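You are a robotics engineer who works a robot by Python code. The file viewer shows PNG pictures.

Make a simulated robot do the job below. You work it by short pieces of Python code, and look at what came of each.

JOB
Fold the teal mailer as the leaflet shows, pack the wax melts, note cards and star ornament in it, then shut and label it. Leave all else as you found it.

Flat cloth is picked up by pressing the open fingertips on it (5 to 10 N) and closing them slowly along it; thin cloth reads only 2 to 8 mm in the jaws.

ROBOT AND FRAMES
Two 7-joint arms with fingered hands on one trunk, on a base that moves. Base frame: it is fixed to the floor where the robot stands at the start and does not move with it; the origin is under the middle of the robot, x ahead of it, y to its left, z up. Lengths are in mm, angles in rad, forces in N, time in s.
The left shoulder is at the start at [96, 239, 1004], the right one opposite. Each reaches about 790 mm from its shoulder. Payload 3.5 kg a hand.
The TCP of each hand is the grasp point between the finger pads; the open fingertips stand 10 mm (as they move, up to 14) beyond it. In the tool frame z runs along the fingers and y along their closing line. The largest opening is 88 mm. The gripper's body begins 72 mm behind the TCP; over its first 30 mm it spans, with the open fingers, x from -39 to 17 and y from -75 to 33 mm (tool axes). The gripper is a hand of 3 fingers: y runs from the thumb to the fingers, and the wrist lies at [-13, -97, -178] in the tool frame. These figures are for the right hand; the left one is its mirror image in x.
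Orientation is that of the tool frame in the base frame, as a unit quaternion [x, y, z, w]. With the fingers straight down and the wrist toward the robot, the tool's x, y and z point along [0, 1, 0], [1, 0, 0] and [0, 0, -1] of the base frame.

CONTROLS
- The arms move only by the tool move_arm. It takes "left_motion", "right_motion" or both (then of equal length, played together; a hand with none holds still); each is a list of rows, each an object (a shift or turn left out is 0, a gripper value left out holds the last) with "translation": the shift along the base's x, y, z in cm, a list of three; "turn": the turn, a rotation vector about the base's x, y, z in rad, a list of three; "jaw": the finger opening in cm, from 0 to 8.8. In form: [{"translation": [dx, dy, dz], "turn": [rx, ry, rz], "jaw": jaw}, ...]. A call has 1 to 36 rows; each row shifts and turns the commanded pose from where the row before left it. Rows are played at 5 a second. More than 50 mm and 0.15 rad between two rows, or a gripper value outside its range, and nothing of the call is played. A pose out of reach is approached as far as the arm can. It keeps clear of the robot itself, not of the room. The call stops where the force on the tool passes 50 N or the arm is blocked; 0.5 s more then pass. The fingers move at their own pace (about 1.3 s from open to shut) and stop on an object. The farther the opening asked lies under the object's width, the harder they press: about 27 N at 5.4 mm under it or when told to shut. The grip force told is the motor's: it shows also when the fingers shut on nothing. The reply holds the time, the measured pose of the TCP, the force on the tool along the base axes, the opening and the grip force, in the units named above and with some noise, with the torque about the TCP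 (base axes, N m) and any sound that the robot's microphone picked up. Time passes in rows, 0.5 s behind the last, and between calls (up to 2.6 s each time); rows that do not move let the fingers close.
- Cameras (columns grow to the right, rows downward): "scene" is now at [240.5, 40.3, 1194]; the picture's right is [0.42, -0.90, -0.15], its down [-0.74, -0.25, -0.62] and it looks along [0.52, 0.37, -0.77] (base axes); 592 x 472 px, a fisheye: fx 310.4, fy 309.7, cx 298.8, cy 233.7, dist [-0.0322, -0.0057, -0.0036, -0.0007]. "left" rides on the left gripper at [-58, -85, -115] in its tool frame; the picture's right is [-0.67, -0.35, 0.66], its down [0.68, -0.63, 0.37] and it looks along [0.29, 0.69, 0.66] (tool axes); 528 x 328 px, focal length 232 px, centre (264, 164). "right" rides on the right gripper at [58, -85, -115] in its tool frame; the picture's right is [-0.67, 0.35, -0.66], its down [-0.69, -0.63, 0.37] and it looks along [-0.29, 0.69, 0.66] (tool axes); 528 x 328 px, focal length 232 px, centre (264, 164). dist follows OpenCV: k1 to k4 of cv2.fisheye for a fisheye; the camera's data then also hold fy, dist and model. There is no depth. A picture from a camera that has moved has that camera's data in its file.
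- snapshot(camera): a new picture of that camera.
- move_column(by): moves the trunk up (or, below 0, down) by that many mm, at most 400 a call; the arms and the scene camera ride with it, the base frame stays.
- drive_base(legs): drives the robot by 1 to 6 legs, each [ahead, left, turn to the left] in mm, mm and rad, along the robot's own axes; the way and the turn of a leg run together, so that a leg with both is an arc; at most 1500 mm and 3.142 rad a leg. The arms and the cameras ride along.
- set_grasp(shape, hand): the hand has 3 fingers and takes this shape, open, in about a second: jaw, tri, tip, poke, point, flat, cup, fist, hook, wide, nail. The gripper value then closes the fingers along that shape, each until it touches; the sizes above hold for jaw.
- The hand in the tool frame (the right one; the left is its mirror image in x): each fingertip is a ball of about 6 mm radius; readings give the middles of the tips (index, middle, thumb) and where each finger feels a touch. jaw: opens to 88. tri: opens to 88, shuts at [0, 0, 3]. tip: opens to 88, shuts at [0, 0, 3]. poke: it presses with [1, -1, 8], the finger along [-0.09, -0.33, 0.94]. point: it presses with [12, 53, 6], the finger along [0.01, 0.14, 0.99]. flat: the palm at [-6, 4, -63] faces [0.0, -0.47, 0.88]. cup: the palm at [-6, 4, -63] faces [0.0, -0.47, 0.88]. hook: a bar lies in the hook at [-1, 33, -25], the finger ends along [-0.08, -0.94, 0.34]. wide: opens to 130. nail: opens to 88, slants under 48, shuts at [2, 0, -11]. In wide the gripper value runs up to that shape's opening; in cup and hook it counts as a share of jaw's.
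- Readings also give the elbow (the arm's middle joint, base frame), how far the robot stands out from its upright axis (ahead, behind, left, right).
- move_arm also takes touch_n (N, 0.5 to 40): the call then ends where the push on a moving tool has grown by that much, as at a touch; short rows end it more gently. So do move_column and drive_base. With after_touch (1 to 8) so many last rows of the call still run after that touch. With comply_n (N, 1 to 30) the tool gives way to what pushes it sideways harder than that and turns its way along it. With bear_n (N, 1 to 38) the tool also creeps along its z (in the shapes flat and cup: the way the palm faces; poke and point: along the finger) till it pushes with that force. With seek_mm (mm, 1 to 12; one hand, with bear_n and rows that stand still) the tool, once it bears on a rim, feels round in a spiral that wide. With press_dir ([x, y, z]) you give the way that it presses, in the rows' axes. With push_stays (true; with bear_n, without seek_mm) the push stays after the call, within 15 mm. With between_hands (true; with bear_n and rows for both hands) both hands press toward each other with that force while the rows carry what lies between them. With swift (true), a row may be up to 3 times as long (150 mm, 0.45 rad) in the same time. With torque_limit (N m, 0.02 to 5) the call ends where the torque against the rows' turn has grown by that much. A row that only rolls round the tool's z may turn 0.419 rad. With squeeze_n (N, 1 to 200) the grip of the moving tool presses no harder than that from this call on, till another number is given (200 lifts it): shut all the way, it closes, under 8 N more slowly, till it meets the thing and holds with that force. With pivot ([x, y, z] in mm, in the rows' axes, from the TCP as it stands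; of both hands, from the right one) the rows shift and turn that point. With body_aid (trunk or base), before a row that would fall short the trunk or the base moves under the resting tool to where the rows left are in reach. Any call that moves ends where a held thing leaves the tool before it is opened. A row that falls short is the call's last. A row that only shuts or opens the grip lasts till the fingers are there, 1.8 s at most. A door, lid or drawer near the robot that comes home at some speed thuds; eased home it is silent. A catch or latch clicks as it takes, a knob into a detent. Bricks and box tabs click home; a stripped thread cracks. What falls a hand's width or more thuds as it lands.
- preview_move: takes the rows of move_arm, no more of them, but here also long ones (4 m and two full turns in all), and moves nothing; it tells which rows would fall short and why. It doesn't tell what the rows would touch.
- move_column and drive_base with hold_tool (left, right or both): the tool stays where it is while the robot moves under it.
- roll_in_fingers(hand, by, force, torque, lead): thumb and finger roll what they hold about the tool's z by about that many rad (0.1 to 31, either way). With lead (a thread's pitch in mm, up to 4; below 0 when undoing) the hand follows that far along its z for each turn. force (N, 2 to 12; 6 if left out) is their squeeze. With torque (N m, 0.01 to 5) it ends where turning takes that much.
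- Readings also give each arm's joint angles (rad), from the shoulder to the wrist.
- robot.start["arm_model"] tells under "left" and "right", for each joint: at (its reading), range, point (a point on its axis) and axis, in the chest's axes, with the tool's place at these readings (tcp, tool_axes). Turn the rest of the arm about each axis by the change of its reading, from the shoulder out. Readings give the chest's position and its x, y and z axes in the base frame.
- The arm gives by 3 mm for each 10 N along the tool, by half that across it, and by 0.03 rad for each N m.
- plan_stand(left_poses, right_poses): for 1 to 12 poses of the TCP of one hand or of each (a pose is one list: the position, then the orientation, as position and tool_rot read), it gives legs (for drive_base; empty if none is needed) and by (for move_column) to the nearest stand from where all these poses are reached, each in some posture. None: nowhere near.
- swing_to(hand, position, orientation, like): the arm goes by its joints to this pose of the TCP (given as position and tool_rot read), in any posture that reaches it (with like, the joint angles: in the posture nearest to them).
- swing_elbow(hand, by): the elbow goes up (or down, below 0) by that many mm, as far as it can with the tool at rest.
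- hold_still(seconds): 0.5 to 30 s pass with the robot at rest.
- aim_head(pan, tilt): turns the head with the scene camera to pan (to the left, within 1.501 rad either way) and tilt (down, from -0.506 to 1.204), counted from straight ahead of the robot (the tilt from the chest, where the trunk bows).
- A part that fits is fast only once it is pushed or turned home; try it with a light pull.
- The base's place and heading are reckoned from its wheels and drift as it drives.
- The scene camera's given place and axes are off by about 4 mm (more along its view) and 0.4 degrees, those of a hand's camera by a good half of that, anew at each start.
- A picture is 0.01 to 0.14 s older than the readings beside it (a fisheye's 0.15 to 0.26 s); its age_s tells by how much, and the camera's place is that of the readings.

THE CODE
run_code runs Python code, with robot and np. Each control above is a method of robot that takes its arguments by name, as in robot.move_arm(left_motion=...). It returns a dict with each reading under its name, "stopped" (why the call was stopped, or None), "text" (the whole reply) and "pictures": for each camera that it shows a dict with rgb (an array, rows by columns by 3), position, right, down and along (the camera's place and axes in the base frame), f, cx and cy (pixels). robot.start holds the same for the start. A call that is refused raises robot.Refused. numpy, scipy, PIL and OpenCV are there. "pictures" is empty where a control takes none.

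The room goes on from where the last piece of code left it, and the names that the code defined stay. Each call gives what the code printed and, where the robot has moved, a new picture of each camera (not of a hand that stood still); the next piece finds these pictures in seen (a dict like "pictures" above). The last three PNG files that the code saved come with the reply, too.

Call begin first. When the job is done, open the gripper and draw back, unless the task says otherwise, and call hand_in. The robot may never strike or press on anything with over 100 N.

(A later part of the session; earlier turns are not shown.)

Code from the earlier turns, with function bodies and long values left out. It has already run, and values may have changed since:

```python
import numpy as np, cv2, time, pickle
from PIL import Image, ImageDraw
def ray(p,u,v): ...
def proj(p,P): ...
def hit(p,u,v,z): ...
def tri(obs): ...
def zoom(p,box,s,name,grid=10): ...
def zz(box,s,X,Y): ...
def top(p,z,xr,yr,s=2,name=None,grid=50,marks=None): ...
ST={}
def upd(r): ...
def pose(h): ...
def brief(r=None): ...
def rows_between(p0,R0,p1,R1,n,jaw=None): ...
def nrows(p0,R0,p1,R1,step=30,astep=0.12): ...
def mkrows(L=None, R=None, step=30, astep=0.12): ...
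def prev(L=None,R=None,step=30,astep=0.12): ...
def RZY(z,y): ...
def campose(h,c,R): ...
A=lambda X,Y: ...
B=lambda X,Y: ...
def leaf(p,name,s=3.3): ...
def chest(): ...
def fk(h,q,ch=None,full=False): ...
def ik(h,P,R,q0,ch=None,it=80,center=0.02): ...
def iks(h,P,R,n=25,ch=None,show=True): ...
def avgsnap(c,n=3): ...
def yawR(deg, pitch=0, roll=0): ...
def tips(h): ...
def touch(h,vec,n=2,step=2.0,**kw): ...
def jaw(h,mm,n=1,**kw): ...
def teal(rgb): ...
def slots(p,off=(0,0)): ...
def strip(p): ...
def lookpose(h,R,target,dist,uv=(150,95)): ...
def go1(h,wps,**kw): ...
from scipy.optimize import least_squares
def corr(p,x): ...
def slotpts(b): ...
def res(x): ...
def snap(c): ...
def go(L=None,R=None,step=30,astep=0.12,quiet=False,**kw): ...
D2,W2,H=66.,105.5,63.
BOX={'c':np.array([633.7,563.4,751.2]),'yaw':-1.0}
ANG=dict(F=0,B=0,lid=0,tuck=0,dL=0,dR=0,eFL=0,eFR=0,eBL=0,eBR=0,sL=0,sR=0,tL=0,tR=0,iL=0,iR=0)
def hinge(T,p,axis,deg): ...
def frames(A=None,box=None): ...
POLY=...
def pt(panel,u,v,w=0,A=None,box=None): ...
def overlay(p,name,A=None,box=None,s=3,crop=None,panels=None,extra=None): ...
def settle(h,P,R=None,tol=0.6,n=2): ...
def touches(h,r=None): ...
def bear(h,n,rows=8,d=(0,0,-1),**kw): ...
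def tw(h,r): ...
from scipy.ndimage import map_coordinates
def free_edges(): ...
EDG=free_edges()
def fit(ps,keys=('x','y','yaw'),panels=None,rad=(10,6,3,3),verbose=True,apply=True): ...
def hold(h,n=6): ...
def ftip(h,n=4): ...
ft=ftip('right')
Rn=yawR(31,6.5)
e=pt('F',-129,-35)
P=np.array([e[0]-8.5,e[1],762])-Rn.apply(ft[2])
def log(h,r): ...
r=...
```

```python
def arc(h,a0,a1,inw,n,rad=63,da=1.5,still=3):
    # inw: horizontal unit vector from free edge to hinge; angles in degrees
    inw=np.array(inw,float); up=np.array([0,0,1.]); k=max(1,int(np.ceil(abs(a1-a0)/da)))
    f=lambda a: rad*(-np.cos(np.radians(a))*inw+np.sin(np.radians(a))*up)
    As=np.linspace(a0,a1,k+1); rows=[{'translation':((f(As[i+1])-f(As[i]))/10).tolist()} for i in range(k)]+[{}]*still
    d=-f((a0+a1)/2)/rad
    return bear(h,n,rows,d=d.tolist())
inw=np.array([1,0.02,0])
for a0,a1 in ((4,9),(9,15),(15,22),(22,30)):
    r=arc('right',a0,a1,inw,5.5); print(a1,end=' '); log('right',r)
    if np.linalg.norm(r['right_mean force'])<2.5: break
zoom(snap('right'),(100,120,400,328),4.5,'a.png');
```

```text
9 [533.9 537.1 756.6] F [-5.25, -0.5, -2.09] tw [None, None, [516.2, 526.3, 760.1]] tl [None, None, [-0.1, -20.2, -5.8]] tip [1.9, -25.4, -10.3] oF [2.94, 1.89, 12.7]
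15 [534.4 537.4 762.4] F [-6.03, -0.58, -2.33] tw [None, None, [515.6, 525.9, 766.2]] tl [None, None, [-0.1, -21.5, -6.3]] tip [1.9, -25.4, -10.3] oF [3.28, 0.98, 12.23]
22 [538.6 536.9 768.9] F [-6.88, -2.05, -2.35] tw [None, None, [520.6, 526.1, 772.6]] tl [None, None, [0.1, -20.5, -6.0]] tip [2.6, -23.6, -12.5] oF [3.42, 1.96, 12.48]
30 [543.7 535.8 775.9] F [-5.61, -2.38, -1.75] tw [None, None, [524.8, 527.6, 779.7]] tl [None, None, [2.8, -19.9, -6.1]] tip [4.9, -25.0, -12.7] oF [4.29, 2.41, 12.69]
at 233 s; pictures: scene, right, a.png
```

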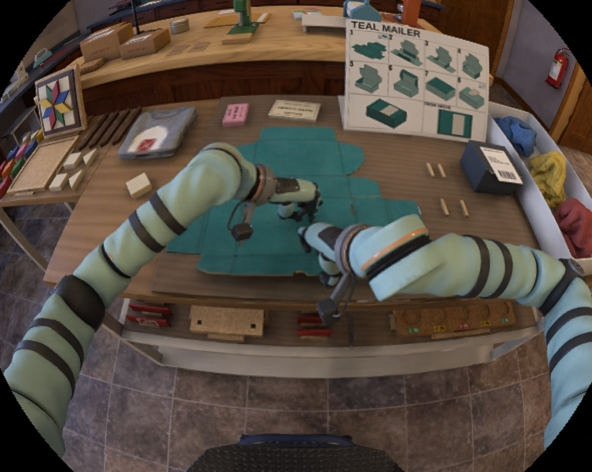

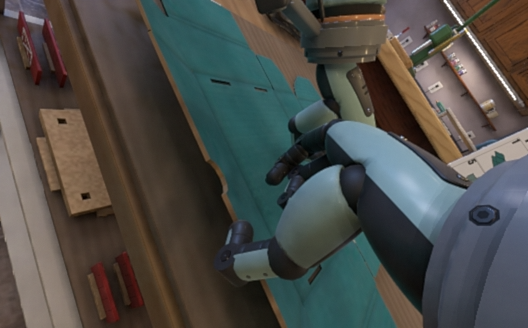

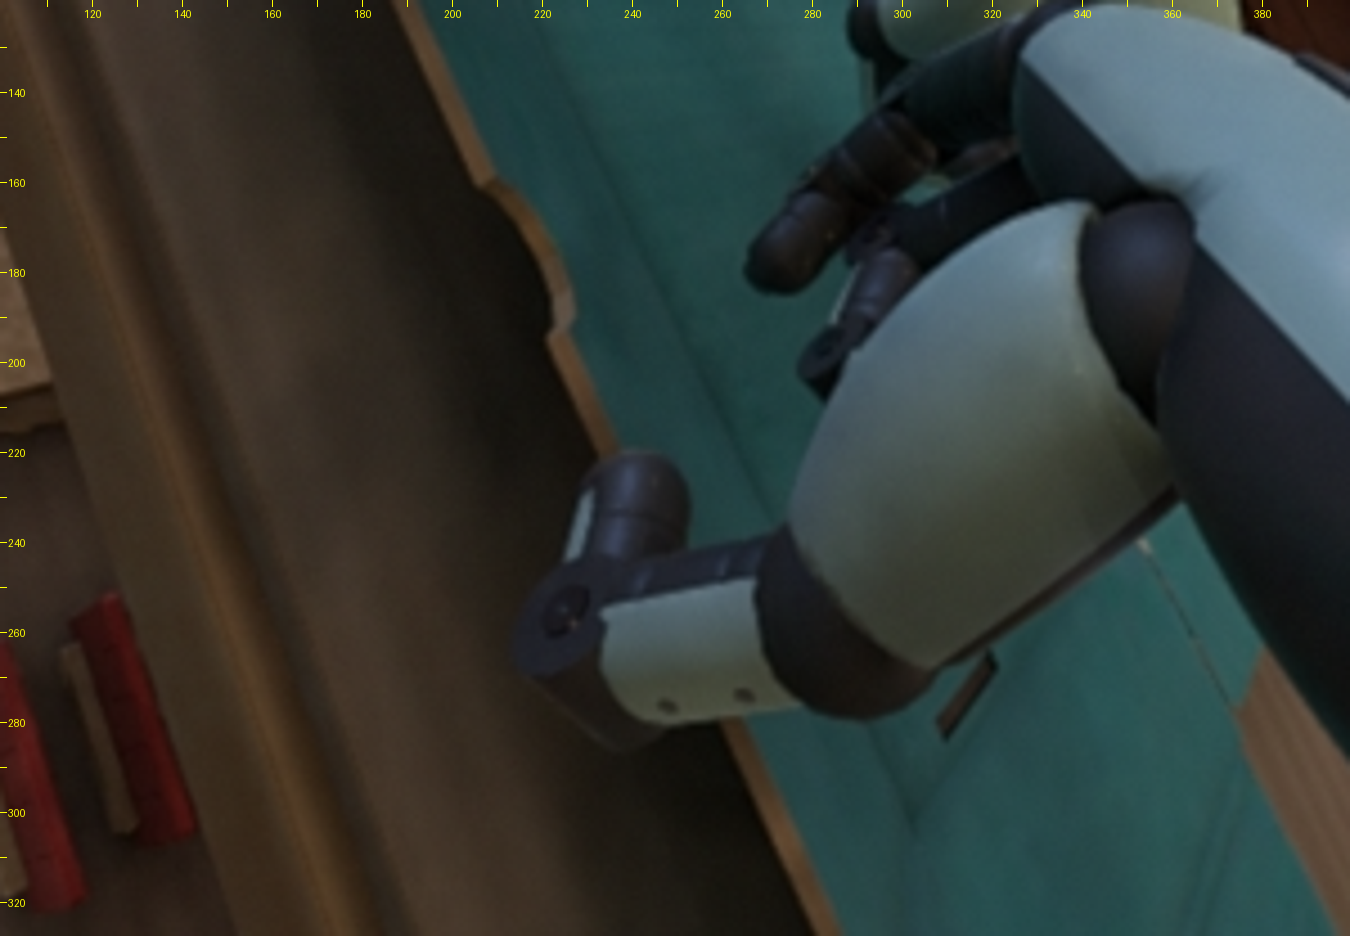

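```python
for a0,a1 in ((28,37),(37,46),(46,55)):
    r=arc('right',a0,a1,inw,5); print(a1,end=' '); log('right',r)
    if np.linalg.norm(r['right_mean force'])<2: break
go(R=[(pose('right')[0]+[-25,0,3],None),(pose('right')[0]+[-25,0,50],None),([560,400,860],yawR(50))],step=12,quiet=True)
robot.hold_still(seconds=0.5)
ps=[snap('scene'),snap('right')]
ANG['F']=35
fit(ps,panels=['tuck','dL','dR','eBL','eBR','iL','iR'])
fit(ps,keys=('F',),panels=['F','eFL','eFR'])
overlay(ps[1],'a.png',s=2.8); overlay(ps[0],'b.png',crop=(140,110,460,330),s=4);
```

```text
37 [549.4 538.1 785.5] F [-6.85, 0.41, -0.5] tw [None, None, [529.5, 529.3, 789.3]] tl [None, None, [2.7, -21.0, -6.3]] tip [4.9, -25.0, -12.7] oF [4.07, 1.78, 12.19]
46 [557.4 536.4 791.2] F [-5.83, -0.53, 0.24] tw [None, None, [537.4, 526.2, 794.5]] tl [None, None, [1.6, -21.9, -5.9]] tip [4.0, -25.0, -12.2] oF [5.15, 0.4, 12.32]
55 [565.5 538.5 798.9] F [-6.11, 1.26, 1.79] tw [None, None, [547.7, 528.1, 803.0]] tl [None, None, [0.3, -20.0, -6.5]] tip [2.8, -24.9, -11.6] oF [5.04, -1.32, 12.31]
fit {'x': 644.6, 'y': 562.5, 'yaw': 1.3} n [120, 55] med 0.28
fit {'F': 35.5} n [56, 43] med 0.49
at 245 s; pictures: scene, right, a.png, b.png
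```

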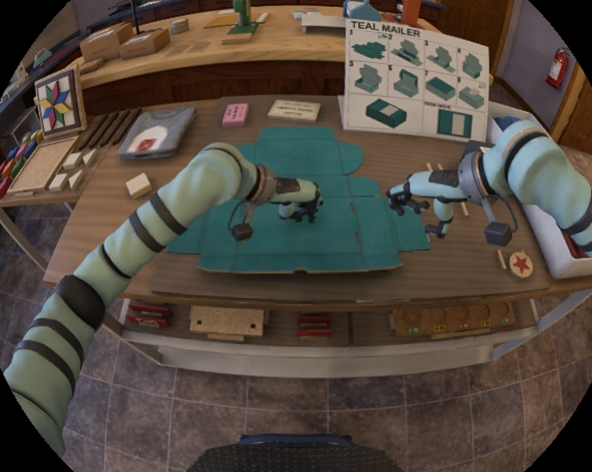

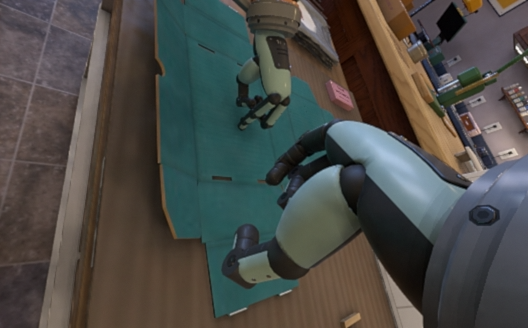

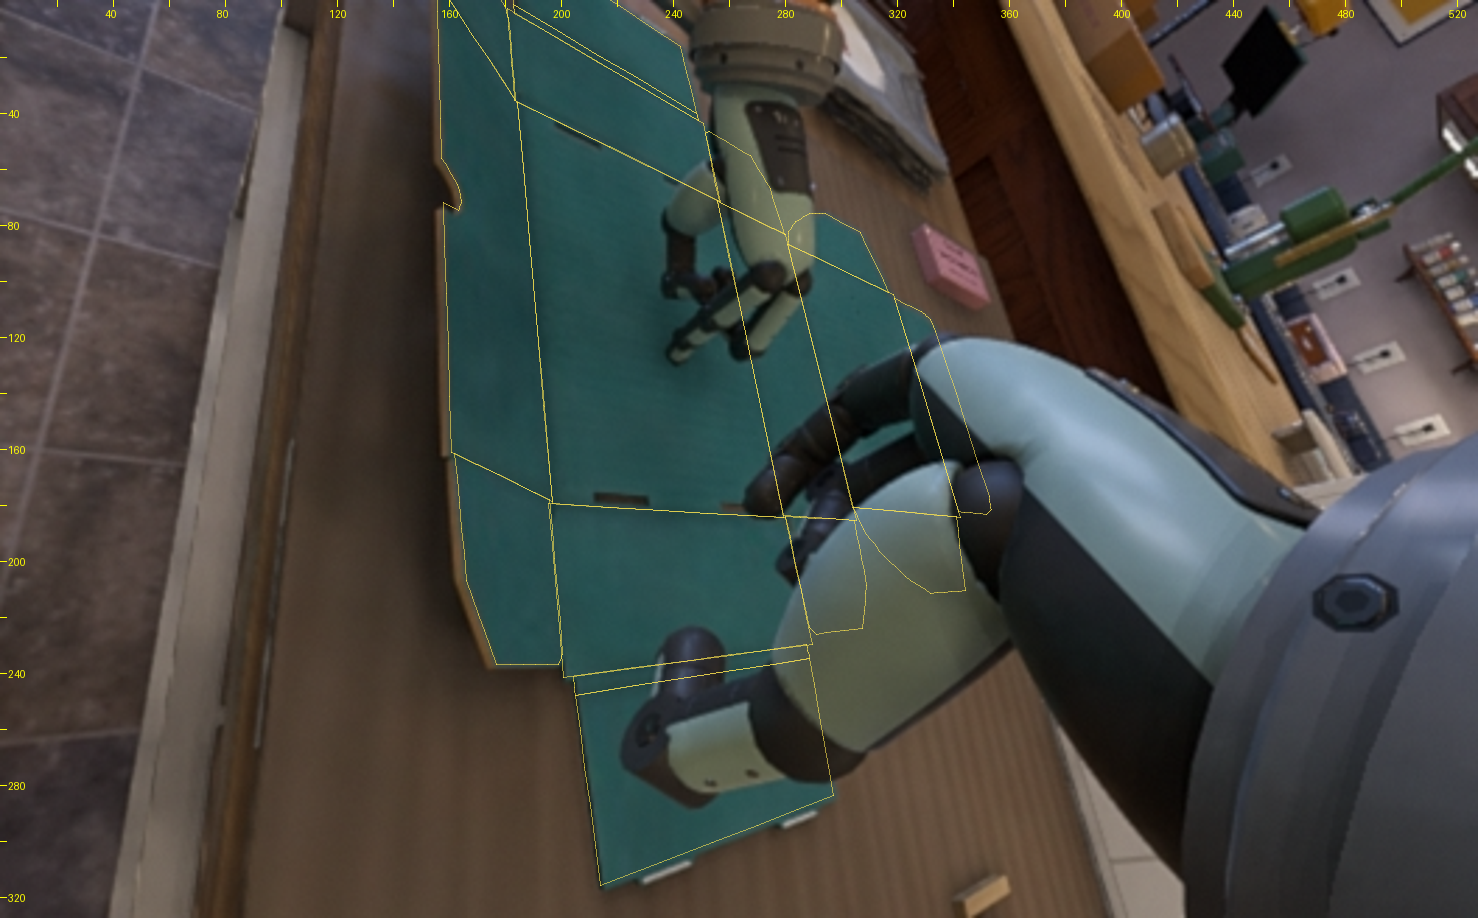

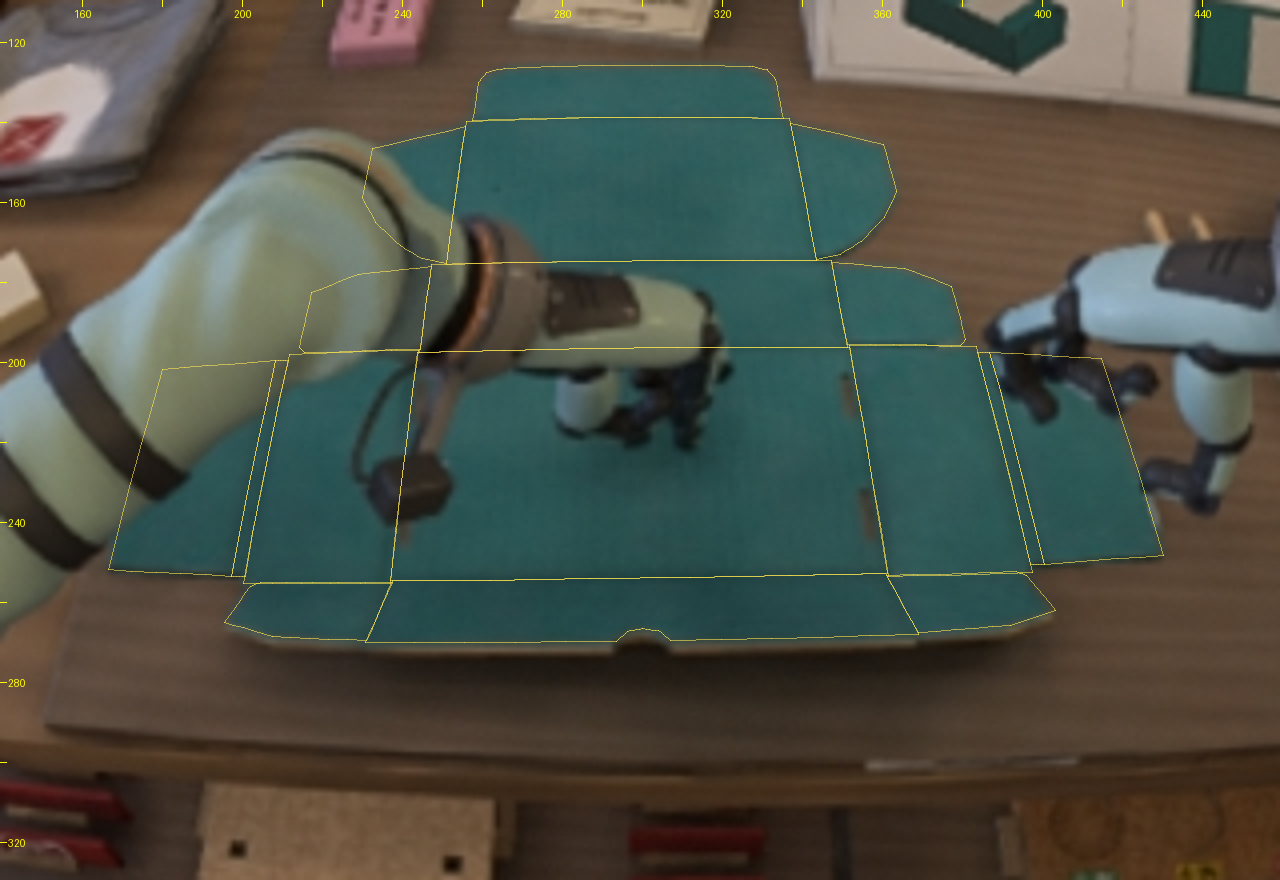

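```python
go(L=[([651,546,775],None),([645,600,772],yawR(-75,12))],quiet=True)
hold('left',15)
jaw('right',30,3); ft=ftip('right',3); print(ft)
Rn=yawR(12,0)
def fb(a,rad=55,off=-9,v=-30): return pt('F',-D2-rad,v,off,A={'F':a})
P0=fb(33,58,-11)-Rn.apply(ft[2])
go(R=[(P0+[-25,0,60],Rn),(P0+[-22,0,0],Rn),(P0,Rn)],quiet=True,step=20)
print(tips('right'))
for a in (50,70,90,102,112):
    a0=ANG['F']
    r=go(R=[(fb(b)-Rn.apply(ft[2]),Rn) for b in np.linspace(a0,a,5)[1:]],quiet=True,step=5)
    r=upd(robot.hold_still(seconds=0.5)); ANG['F']=a; print(a,end=' '); log('right',r)
```

```text
hold [645.5 599.9 759.9] [-0.25, 0.54, 13.57] [[643.0, 593.9, 752.0], None, None] [-2.3, -0.7, 1.5]
[[  0.8  20.8 -10.7]
 [ -6.6  -3.1 -39.3]
 [  1.3 -21.4 -12.1]]
[[567.94 537.34 772.56]
 [546.04 525.09 801.09]
 [526.34 528.63 773.74]]
50 [556.3 532.9 777. ] F [-1.34, -0.75, -1.83] tw [None, None, [538.5, 528.9, 791.6]] tl [None, None, [-0.2, -18.2, -14.7]] tip [1.0, -22.8, -11.2] oF [-2.0, 1.8, 13.93]
70 [572.1 534.1 787.8] F [-3.0, -1.43, -2.42] tw [None, None, [554.6, 530.3, 800.9]] tl [None, None, [0.0, -18.0, -13.0]] tip [1.0, -22.8, -11.2] oF [0.52, 2.68, 15.87]
90 [593.4 534.1 795.2] F [-3.27, -0.95, -1.66] tw [None, None, [577.2, 531.1, 805.5]] tl [None, None, [0.3, -16.5, -10.3]] tip [1.0, -22.8, -11.2] oF [1.2, 2.16, 15.78]
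102 [602.  534.3 795.4] F [-3.94, -0.02, -0.45] tw [None, None, [586.6, 529.0, 801.9]] tl [None, None, [-2.0, -16.2, -6.4]] tip [0.8, -22.1, -12.1] oF [2.04, 1.8, 15.73]
112 [613.4 535.4 795.3] F [-4.15, 0.02, -0.49] tw [None, None, [596.5, 529.5, 800.6]] tl [None, None, [-2.2, -17.8, -5.2]] tip [1.3, -21.6, -10.5] oF [1.56, 1.7, 15.72]
at 266 s; pictures: scene, right, left
```

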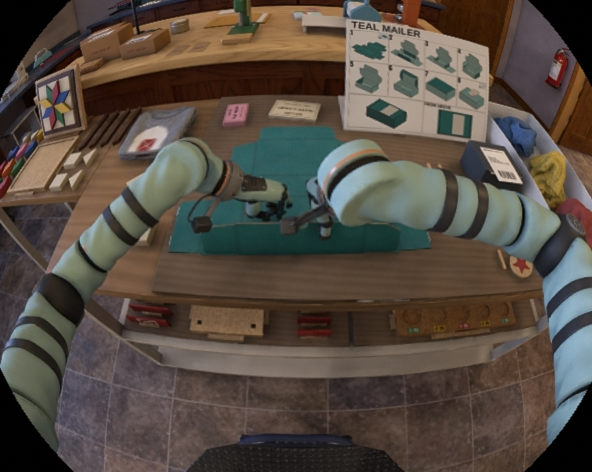

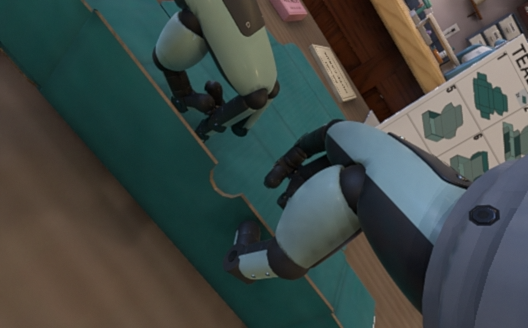

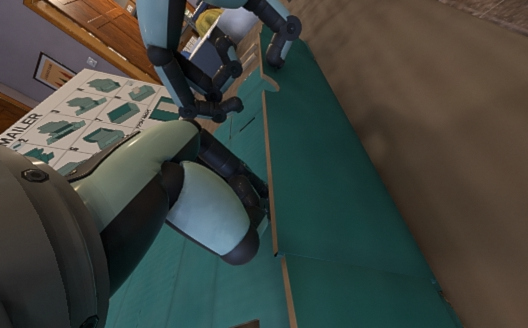

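```python
p_hold=snap('left')
r=go(R=[(fb(b)-Rn.apply(ft[2]),Rn) for b in (100,88,76,70)],quiet=True,step=5)
robot.hold_still(seconds=1)
pl=snap('left'); pr=snap('right')
def cutedge(ps,key,panel,seg,rng,w=-1.5,verbose=True,A0=None):
    # angle at which the brown cut edge of a panel shows best
    a,b=np.array(seg[0],float),np.array(seg[1],float); U=np.linspace(a,b,60); best=[]
    Ts=[teal(p['rgb']) for p in ps]
    for ang in rng:
        F=frames({**(A0 or {}),key:ang})[panel]; sc=[]
        for p,T in zip(ps,Ts):
            def val(dw):
                P=(np.c_[U,np.full(60,w+dw),np.ones(60)]@F.T)[:,:3]; uv=proj(p,P)
                return map_coordinates(T,[np.nan_to_num(uv[:,1],nan=-5),np.nan_to_num(uv[:,0],nan=-5)],order=1,cval=np.nan)
            s=np.minimum(val(4.5),val(-4.5))-val(0); sc.append(np.nansum(np.clip(s,0,None)))
        best.append(sc)
    best=np.array(best); out=[(round(float(rng[np.argmax(best[:,i])]),1),round(float(best[:,i].max()),1)) for i in range(len(ps))]
    if verbose: print(key,out)
    return float(rng[np.argmax(best.sum(1))])
segF=((-129,-100),(-129,100))
cutedge([p_hold],'F','F',segF,np.arange(60,130,0.5))
ANG['F']=cutedge([pl,pr],'F','F',segF,np.arange(60,130,0.5))
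overlay(pl,'a.png',s=2.8); overlay(snap('scene'),'b.png',crop=(140,110,460,330),s=4);
```

```text
F [(109.0, 10.3)]
F [(83.0, 4.9), (74.0, 16.5)]
at 269 s; pictures: scene, right, a.png, b.png
```

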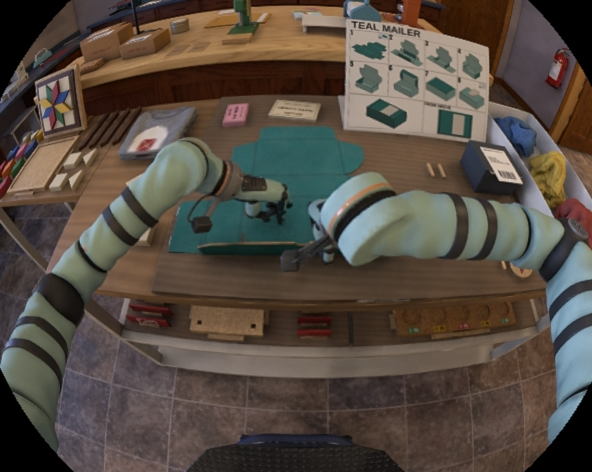

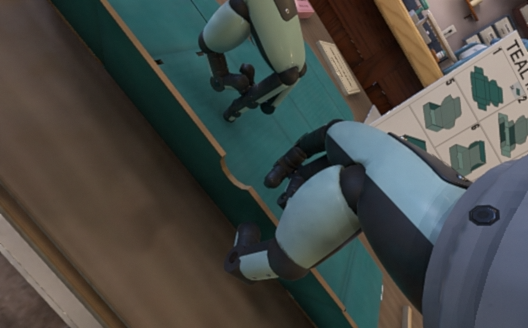

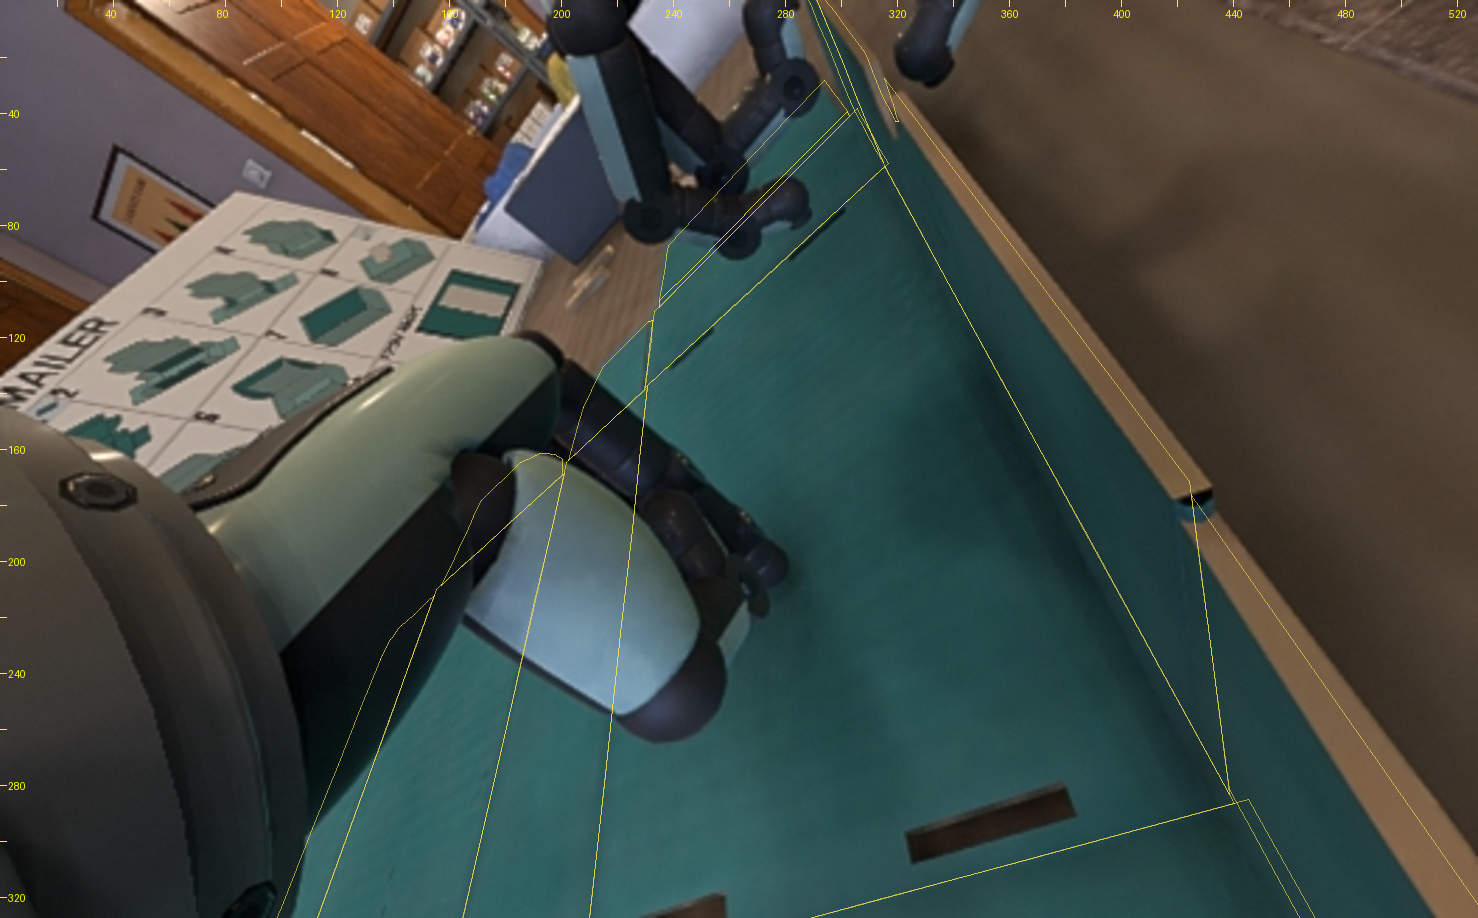

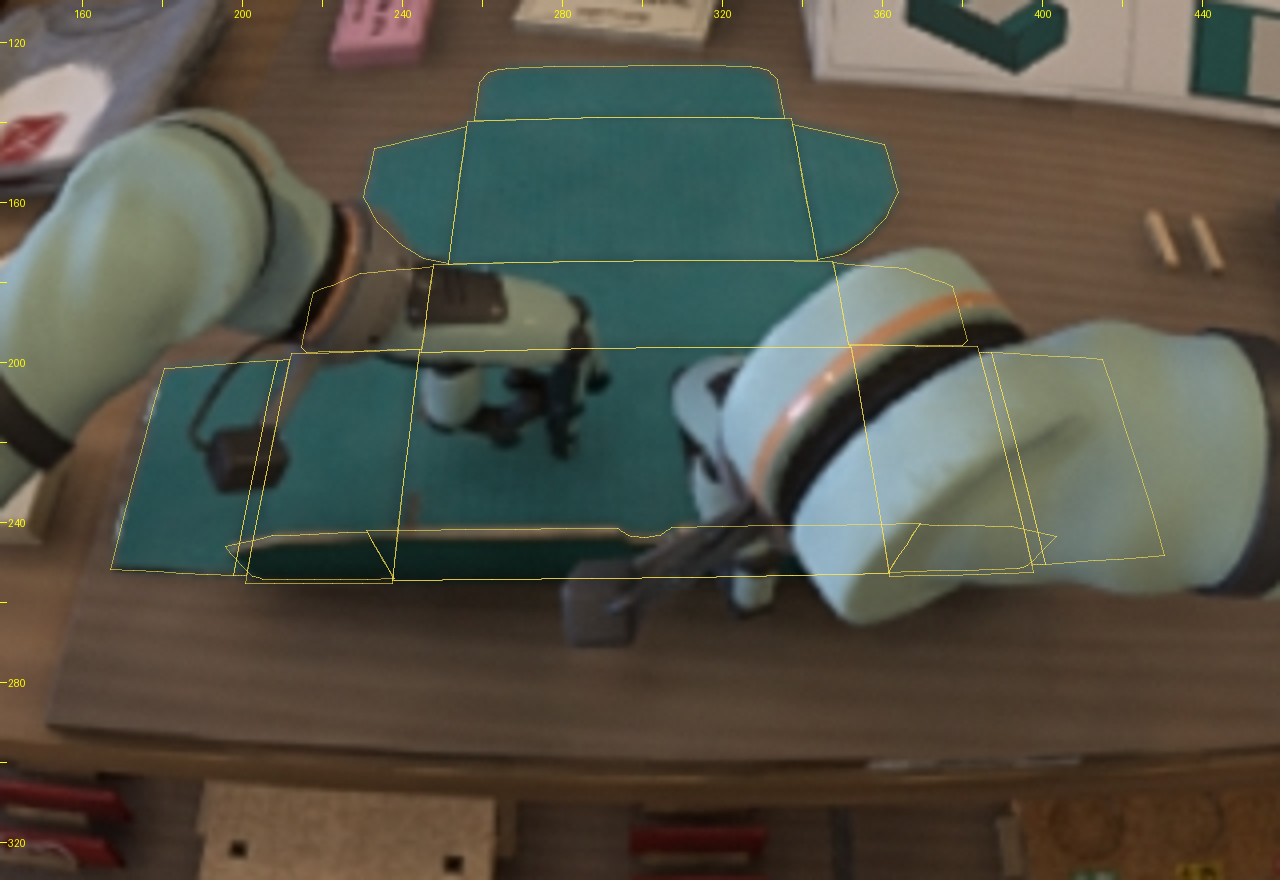

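```python
go(L=[(pose('left')[0]+[0,0,14],None),([668,600,772],yawR(-85,10))],quiet=True)
hold('left',16)
def fb(a,rad=55,off=-9,v=-30): return pt('F',-D2-rad,v,off,A={'F':a})
r=go(R=[(fb(b)-Rn.apply(ft[2]),Rn) for b in (80,90,100,110,118,124,128)],quiet=True,step=5)
r=upd(robot.hold_still(seconds=1)); log('right',r)
p_hold=snap('left'); p_hold2=snap('right')
r=go(R=[(fb(b)-Rn.apply(ft[2]),Rn) for b in (115,100,88,76,70)],quiet=True,step=5)
robot.hold_still(seconds=1)
pl=snap('left'); pr=snap('right')
cutedge([p_hold,p_hold2],'F','F',segF,np.arange(60,140,0.5))
ANG['F']=cutedge([pl,pr],'F','F',segF,np.arange(60,130,0.5))
overlay(pl,'a.png',s=2.8);
```

```text
hold [668.1 598.4 758.5] [1.41, 0.62, 14.54] [[664.8, 594.8, 751.5], None, None] [-1.9, -0.9, 1.5]
[627.  535.  790.5] F [-3.98, -1.94, 0.56] tw [None, None, [611.2, 528.5, 795.3]] tl [None, None, [-3.0, -16.8, -4.8]] tip [1.4, -22.5, -12.0] oF [1.4, 6.69, 16.31]
F [(128.0, 12.2), (129.0, 2.5)]
F [(108.0, 1.6), (81.5, 14.8)]
at 283 s; pictures: scene, left, a.png
```

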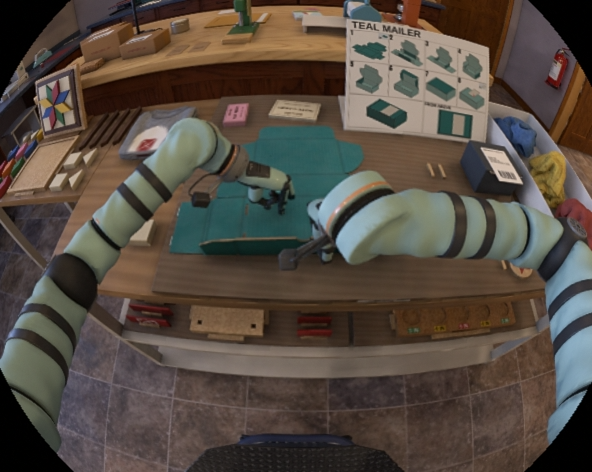

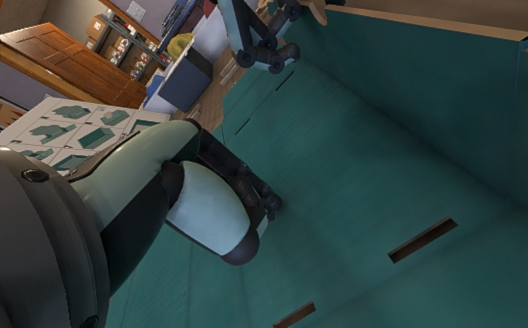

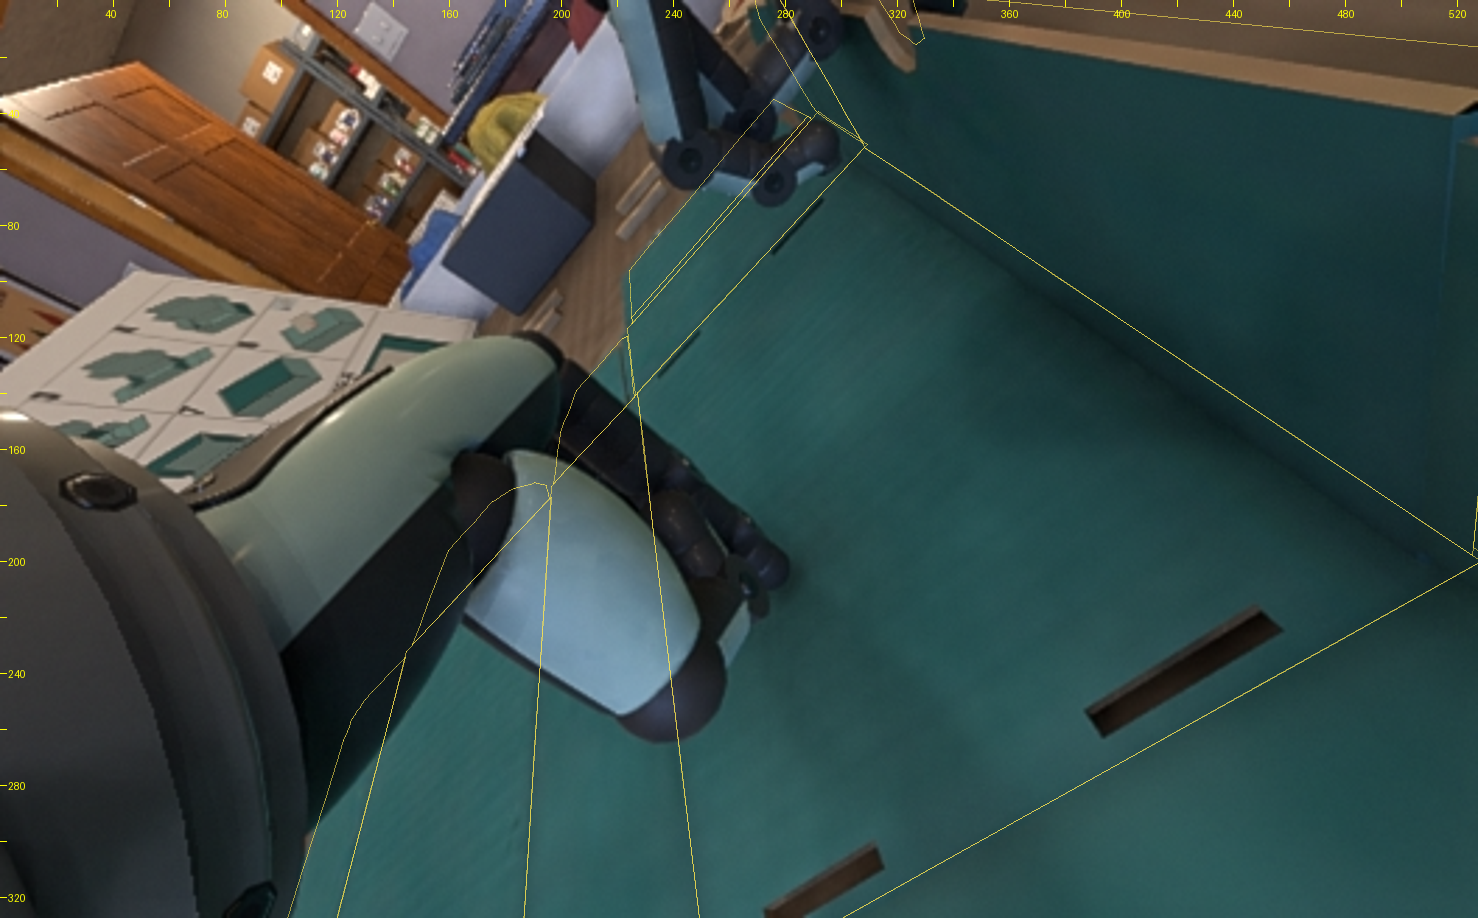

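```python
go(R=[(pose('right')[0]+[-5,0,50],None),([660,340,860],yawR(70,-10))],quiet=True); robot.hold_still(seconds=0.5)
ps=[snap('scene'),snap('right')]
fit(ps,panels=['tuck','dL','dR','eBL','eBR','iL','iR'])
ANG['F']=cutedge(ps+[pl],'F','F',segF,np.arange(60,130,0.5))
overlay(ps[1],'a.png',s=4,crop=(0,0,340,260)); overlay(ps[0],'b.png',crop=(140,110,460,330),s=4);
```

```text
fit {'x': 648.6, 'y': 554.1, 'yaw': 2.4} n [161, 73] med 0.51
F [(79.0, 11.1), (82.0, 1.0), (91.0, 1.5)]
at 286 s; pictures: scene, right, left, a.png, b.png
```

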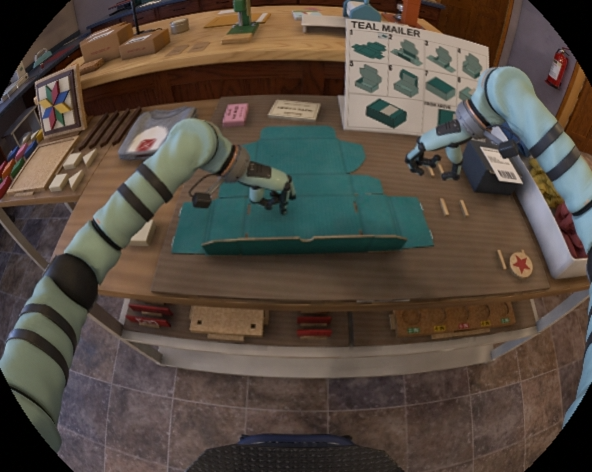

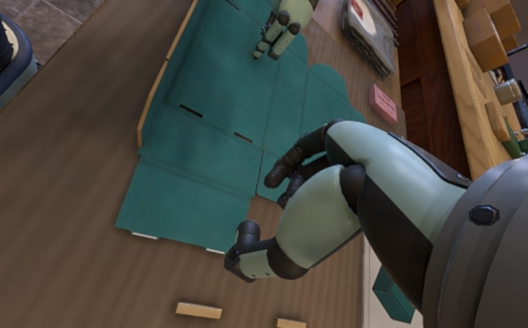

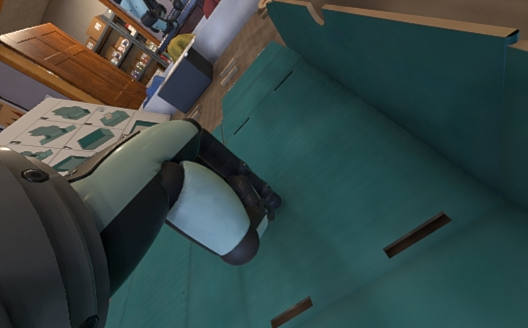

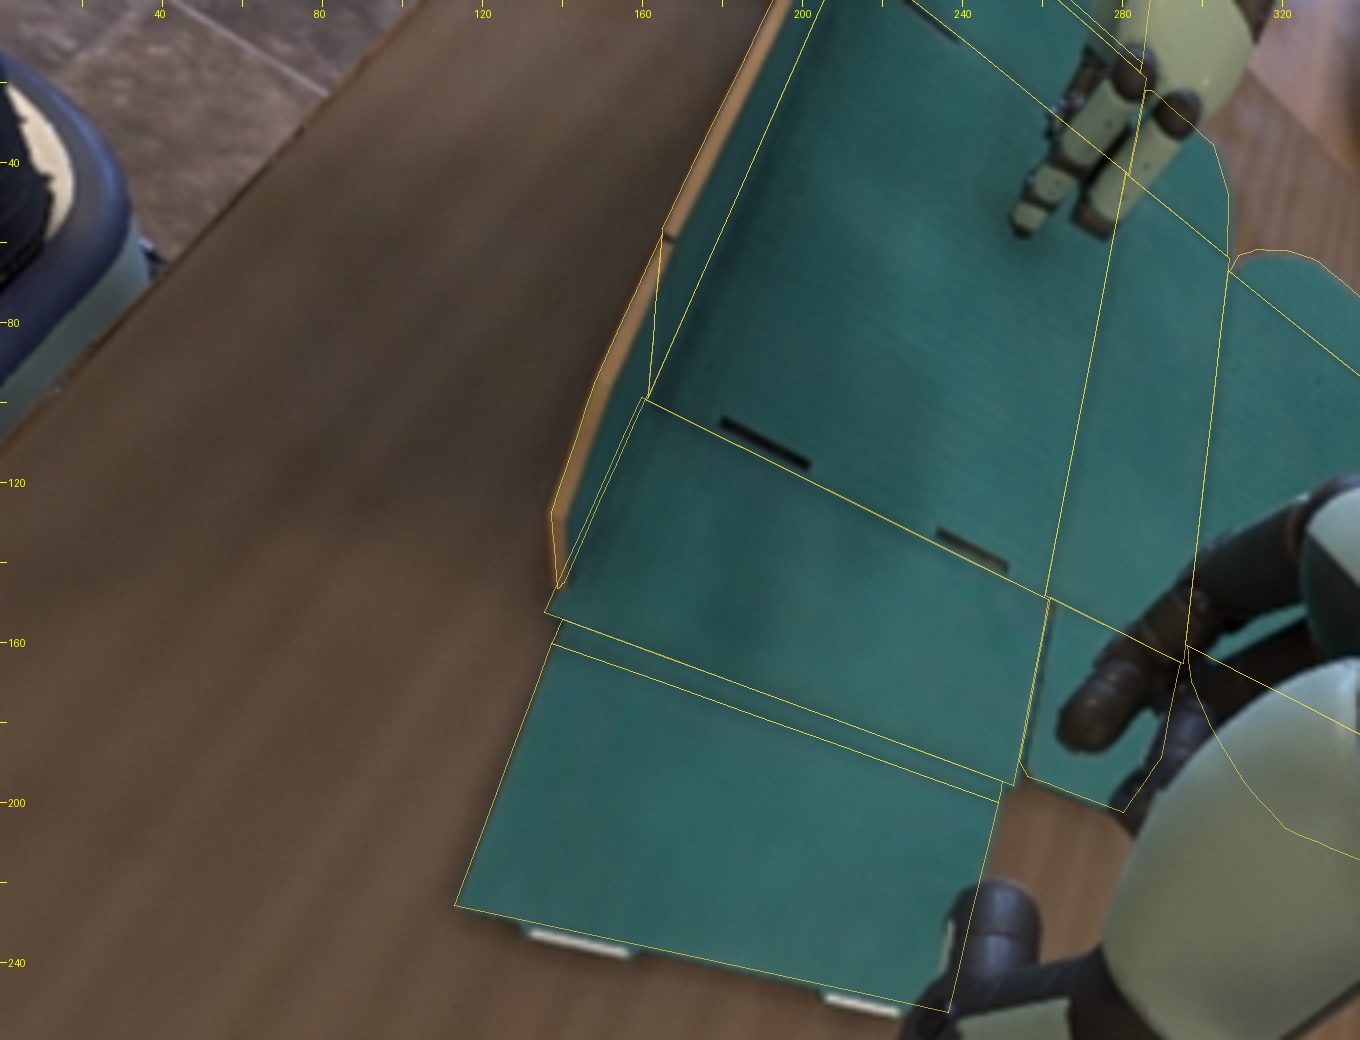

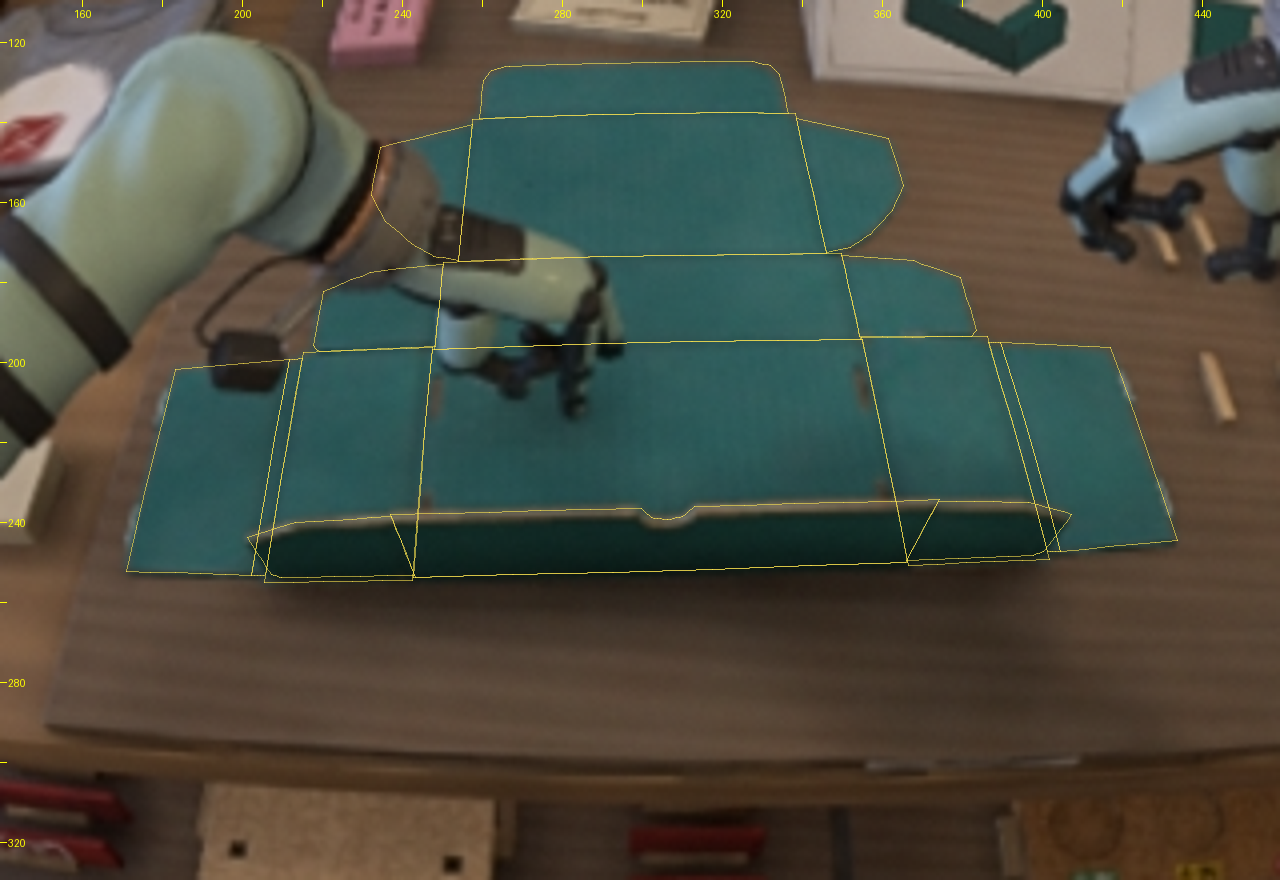

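```python
r=upd(robot.hold_still(seconds=0.5)); brief(r); print(ST['left_fingertips'],ST['left_joint angles'])
# hinges at mid-plane: model plane = middle of the board
BOX['c'][2]=750.5
def overlay(p,name,A=None,box=None,s=3,crop=None,panels=None,extra=None,w=1.5):
    F=frames(A,box); Hh,Ww=p['rgb'].shape[:2]; crop=crop or (0,0,Ww,Hh)
    I=zoom(p,crop,s,name,grid=20); d=ImageDraw.Draw(I,'RGBA')
    for k,pl_ in POLY.items():
        if panels and k not in panels: continue
        ww=w*np.sign((np.array(p['position'])-(F[k]@np.array([*np.mean(pl_,0),0,1]))[:3])@F[k][:3,2])
        P=np.array([(F[k]@np.array([u,v,ww,1.]))[:3] for u,v in pl_+[pl_[0]]])
        P=np.concatenate([np.linspace(P[i],P[i+1],6) for i in range(len(P)-1)])
        uv=(proj(p,P)-crop[:2]+.5)*s
        for a,b in zip(uv[:-1],uv[1:]):
            if not np.isnan([a,b]).any() and np.abs([a,b]).max()<1e4: d.line([*a,*b],fill=(255,230,80,150),width=1)
    if extra is not None:
        for e in extra:
            a=(proj(p,e)-crop[:2]+.5)*s
            if not np.isnan(a).any(): d.ellipse([a[0]-3,a[1]-3,a[0]+3,a[1]+3],outline=(255,0,0))
    I.save(name); return I
def fit(ps,keys=('x','y','yaw'),panels=None,rad=(10,6,3,3),verbose=True,apply=True):
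    v0={'x':BOX['c'][0],'y':BOX['c'][1],'z':BOX['c'][2],'yaw':BOX['yaw'],**ANG}
    E=[e for e in EDG if not panels or e[0] in panels]
    names=np.array([e[0] for e in E]); Pl=np.array([[*e[1],0,1] for e in E]); Nl=np.array([[*e[2],0,0] for e in E])
    def world(x):
        v={**v0,**dict(zip(keys,x))}; F=frames({k:v[k] for k in ANG},{'c':np.array([v['x'],v['y'],v['z']]),'yaw':v['yaw']})
        P=np.zeros((len(E),3)); N=P.copy(); Z=P.copy()
        for k in set(names):
            m=names==k; P[m]=(Pl[m]@F[k].T)[:,:3]; N[m]=(Nl[m]@F[k].T)[:,:3]; Z[m]=F[k][:3,2]
        return P,N,Z
    face=lambda p,P,Z: P+1.5*Z*np.sign(((np.array(p['position'])-P)*Z).sum(1))[:,None]
    x=np.array([v0[k] for k in keys],float); Ts=[teal(p['rgb']) for p in ps]
    for R_ in rad:
        P0,N,Z=world(x); obs=[]; Tn=np.cross(Z,N)
        for p,T in zip(ps,Ts):
            P=face(p,P0,Z)
            uv=proj(p,P); tg=proj(p,P+Tn)-uv; n=np.c_[tg[:,1],-tg[:,0]]; n/=np.linalg.norm(n,axis=1)[:,None]+1e-9
            n*=np.sign(((proj(p,P+N)-uv)*n).sum(1))[:,None]
            ok=np.isfinite(uv).all(1)&np.isfinite(n).all(1)&(uv>R_+4).all(1)&(uv[:,0]<T.shape[1]-R_-4)&(uv[:,1]<T.shape[0]-R_-4)
            s=np.arange(-R_-3,R_+3.01,0.25); idx=[];tgt=[]
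            for i in np.where(ok)[0]:
                q=uv[i]+s[:,None]*n[i]; pr_=map_coordinates(T,[q[:,1],q[:,0]],order=1)
                c=np.where((pr_[12:-13]>0.07)&(pr_[13:-12]<=0.07))[0]+12
                c=[j for j in c if pr_[j-12:j-5].min()>0.14 and pr_[j+3:j+9].min()<-0.02]
                if c:
                    j=min(c,key=lambda j:abs(s[j])); idx.append(i); tgt.append(q[j])
            if idx: obs.append((p,np.array(idx),np.array(tgt),n[idx]))
        if not obs: print('no edges'); return x
        def rs(x):
            P,_,Z=world(x); return np.concatenate([((proj(p,face(p,P[i],Z[i]))-t)*n).sum(1) for p,i,t,n in obs]+[(x-np.array([v0[k] for k in keys]))*0.02])
        sol=least_squares(rs,x,loss='cauchy',f_scale=max(0.7,R_/4)); x=sol.x
    if verbose: print('fit',dict(zip(keys,x.round(1).tolist())),'n',[len(o[1]) for o in obs],'med',np.median(np.abs(sol.fun)).round(2))
    if apply:
        for k,val in zip(keys,x):
            if k in 'xyz': BOX['c']['xyz'.index(k)]=val
            elif k=='yaw': BOX['yaw']=val
            else: ANG[k]=val
    return x
ps=[snap('scene'),snap('right'),snap('left')]
fit(ps[:2],panels=['tuck','dL','dR','eBL','eBR','iL','iR'])
for p in ps: fit([p],keys=('F',),panels=['F','eFL','eFR'],apply=False)
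```

```text
t=286.7 stop=None
 L p=[669.5 597.6 759. ] z=[ 0.02 -0.17 -0.98] y=[ 0.09 -0.98  0.18] F=[ 2.7 -0.4 14.1] gap=0.0 gf=0.1
 R p=[659.7 338.6 860.3] z=[-0.06 -0.16 -0.98] y=[ 0.34  0.93 -0.17] F=[ 0.3  0.4 -0.9] gap=29.7 gf=0.0
  | left_mean force: [2.26, -0.15, 14.74]
  | left_still pressing with: 16
  | left_touch: [[-3.9, 7.7, 9.2], -, -]
  | right_mean force: [-0.17, 0.4, 0.17]
[[-1.1, 4.2, 3.7], [7.8, -2.5, -38.8], [-5.2, -2.1, -34.5]] [1.285, 0.586, -0.641, 1.276, 1.972, -1.424, -0.433]
fit {'x': 648.6, 'y': 554.2, 'yaw': 2.4} n [163, 75] med 0.51
fit {'F': 77.2} n [94] med 0.26
fit {'F': 81.4} n [30] med 0.27
fit {'F': 78.9} n [24] med 0.25
at 287 s; pictures: scene
```

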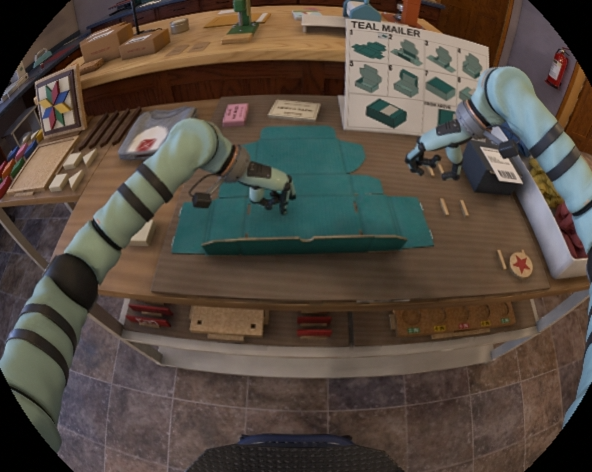

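```python
ANG['F']=80
go(L=[(pose('left')[0]+[0,0,25],None)],quiet=True)
upd(robot.set_grasp(shape='jaw',hand='left')); jaw('left',0,2,squeeze_n=200); print(ST['left_fingertips'])
go(L=[([684,590,772],yawR(-88,0))],quiet=True)
hold('left',14)
def fb(a,rad=56,off=-7.5,v=-30): return pt('F',-D2-rad,v,off,A={'F':a})
Rn=yawR(8,0)
P0=fb(72)-Rn.apply(ft[2])
go(R=[([600,430,880],yawR(30)),(P0+[0,0,60],Rn),(P0,Rn)],quiet=True)
r=go(R=[(fb(b)-Rn.apply(ft[2]),Rn) for b in (85,100,110,120,128,134,139)],quiet=True,step=5)
r=upd(robot.hold_still(seconds=1)); brief(r)
p_hold=snap('left'); p_hold2=snap('right')
r=go(R=[(fb(b)-Rn.apply(ft[2]),Rn) for b in (125,110,95,82,72)],quiet=True,step=5)
go(R=[(pose('right')[0]+[-5,0,50],None),([660,340,860],yawR(70,-10))],quiet=True); robot.hold_still(seconds=0.5)
ps=[snap('scene'),snap('right'),snap('left')]
FLAT=['tuck','dL','dR','eBL','eBR','iL','iR']
fit(ps[:2],panels=FLAT); ANG['F']=86
for p in ps: fit([p],keys=('F',),panels=['F','eFL','eFR'],apply=False)
cutedge([p_hold,p_hold2],'F','F',segF,np.arange(100,150,0.5),w=0)
overlay(ps[1],'a.png',s=4,crop=(0,0,340,260));
```

```text
[[-2.6, 28.4, 6.5], [7.5, -7.9, -2.7], [-2.5, 21.0, -8.6]]
hold [684.  588.1 758.9] [1.2, -4.07, 11.44] None [-5.5, 1.8, 0.9]
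t=307.2 stop=None
 L p=[685.2 589.  756.3] z=[ 0.  0. -1.] y=[ 0.04 -1.   -0.  ] F=[ 3.8 -1.  12.2] gap=0.0 gf=27.3
 R p=[640.1 523.1 782.2] z=[ 0. -0. -1.] y=[0.99 0.14 0.  ] F=[-7.4 -1.7  4.1] gap=31.2 gf=0.1
  | left_mean force: [4.39, -1.33, 12.76]
  | left_still pressing with: 14
  | left_touch: [[-5.4, -3.5, 2.2], [6.0, -2.4, 0.0], -]
  | right_mean force: [-7.38, -2.04, 3.98]
  | right_touch: [-, -, [-2.8, -17.8, -4.6]]
fit {'x': 650.2, 'y': 560.0, 'yaw': 3.3} n [164, 68] med 0.25
fit {'F': 87.1} n [69] med 0.5
fit {'F': 94.5} n [5] med 1.11
fit {'F': 81.8} n [2] med 0.23
F [(137.5, 18.6), (112.0, 0.8)]
at 314 s; pictures: scene, right, left, a.png
```

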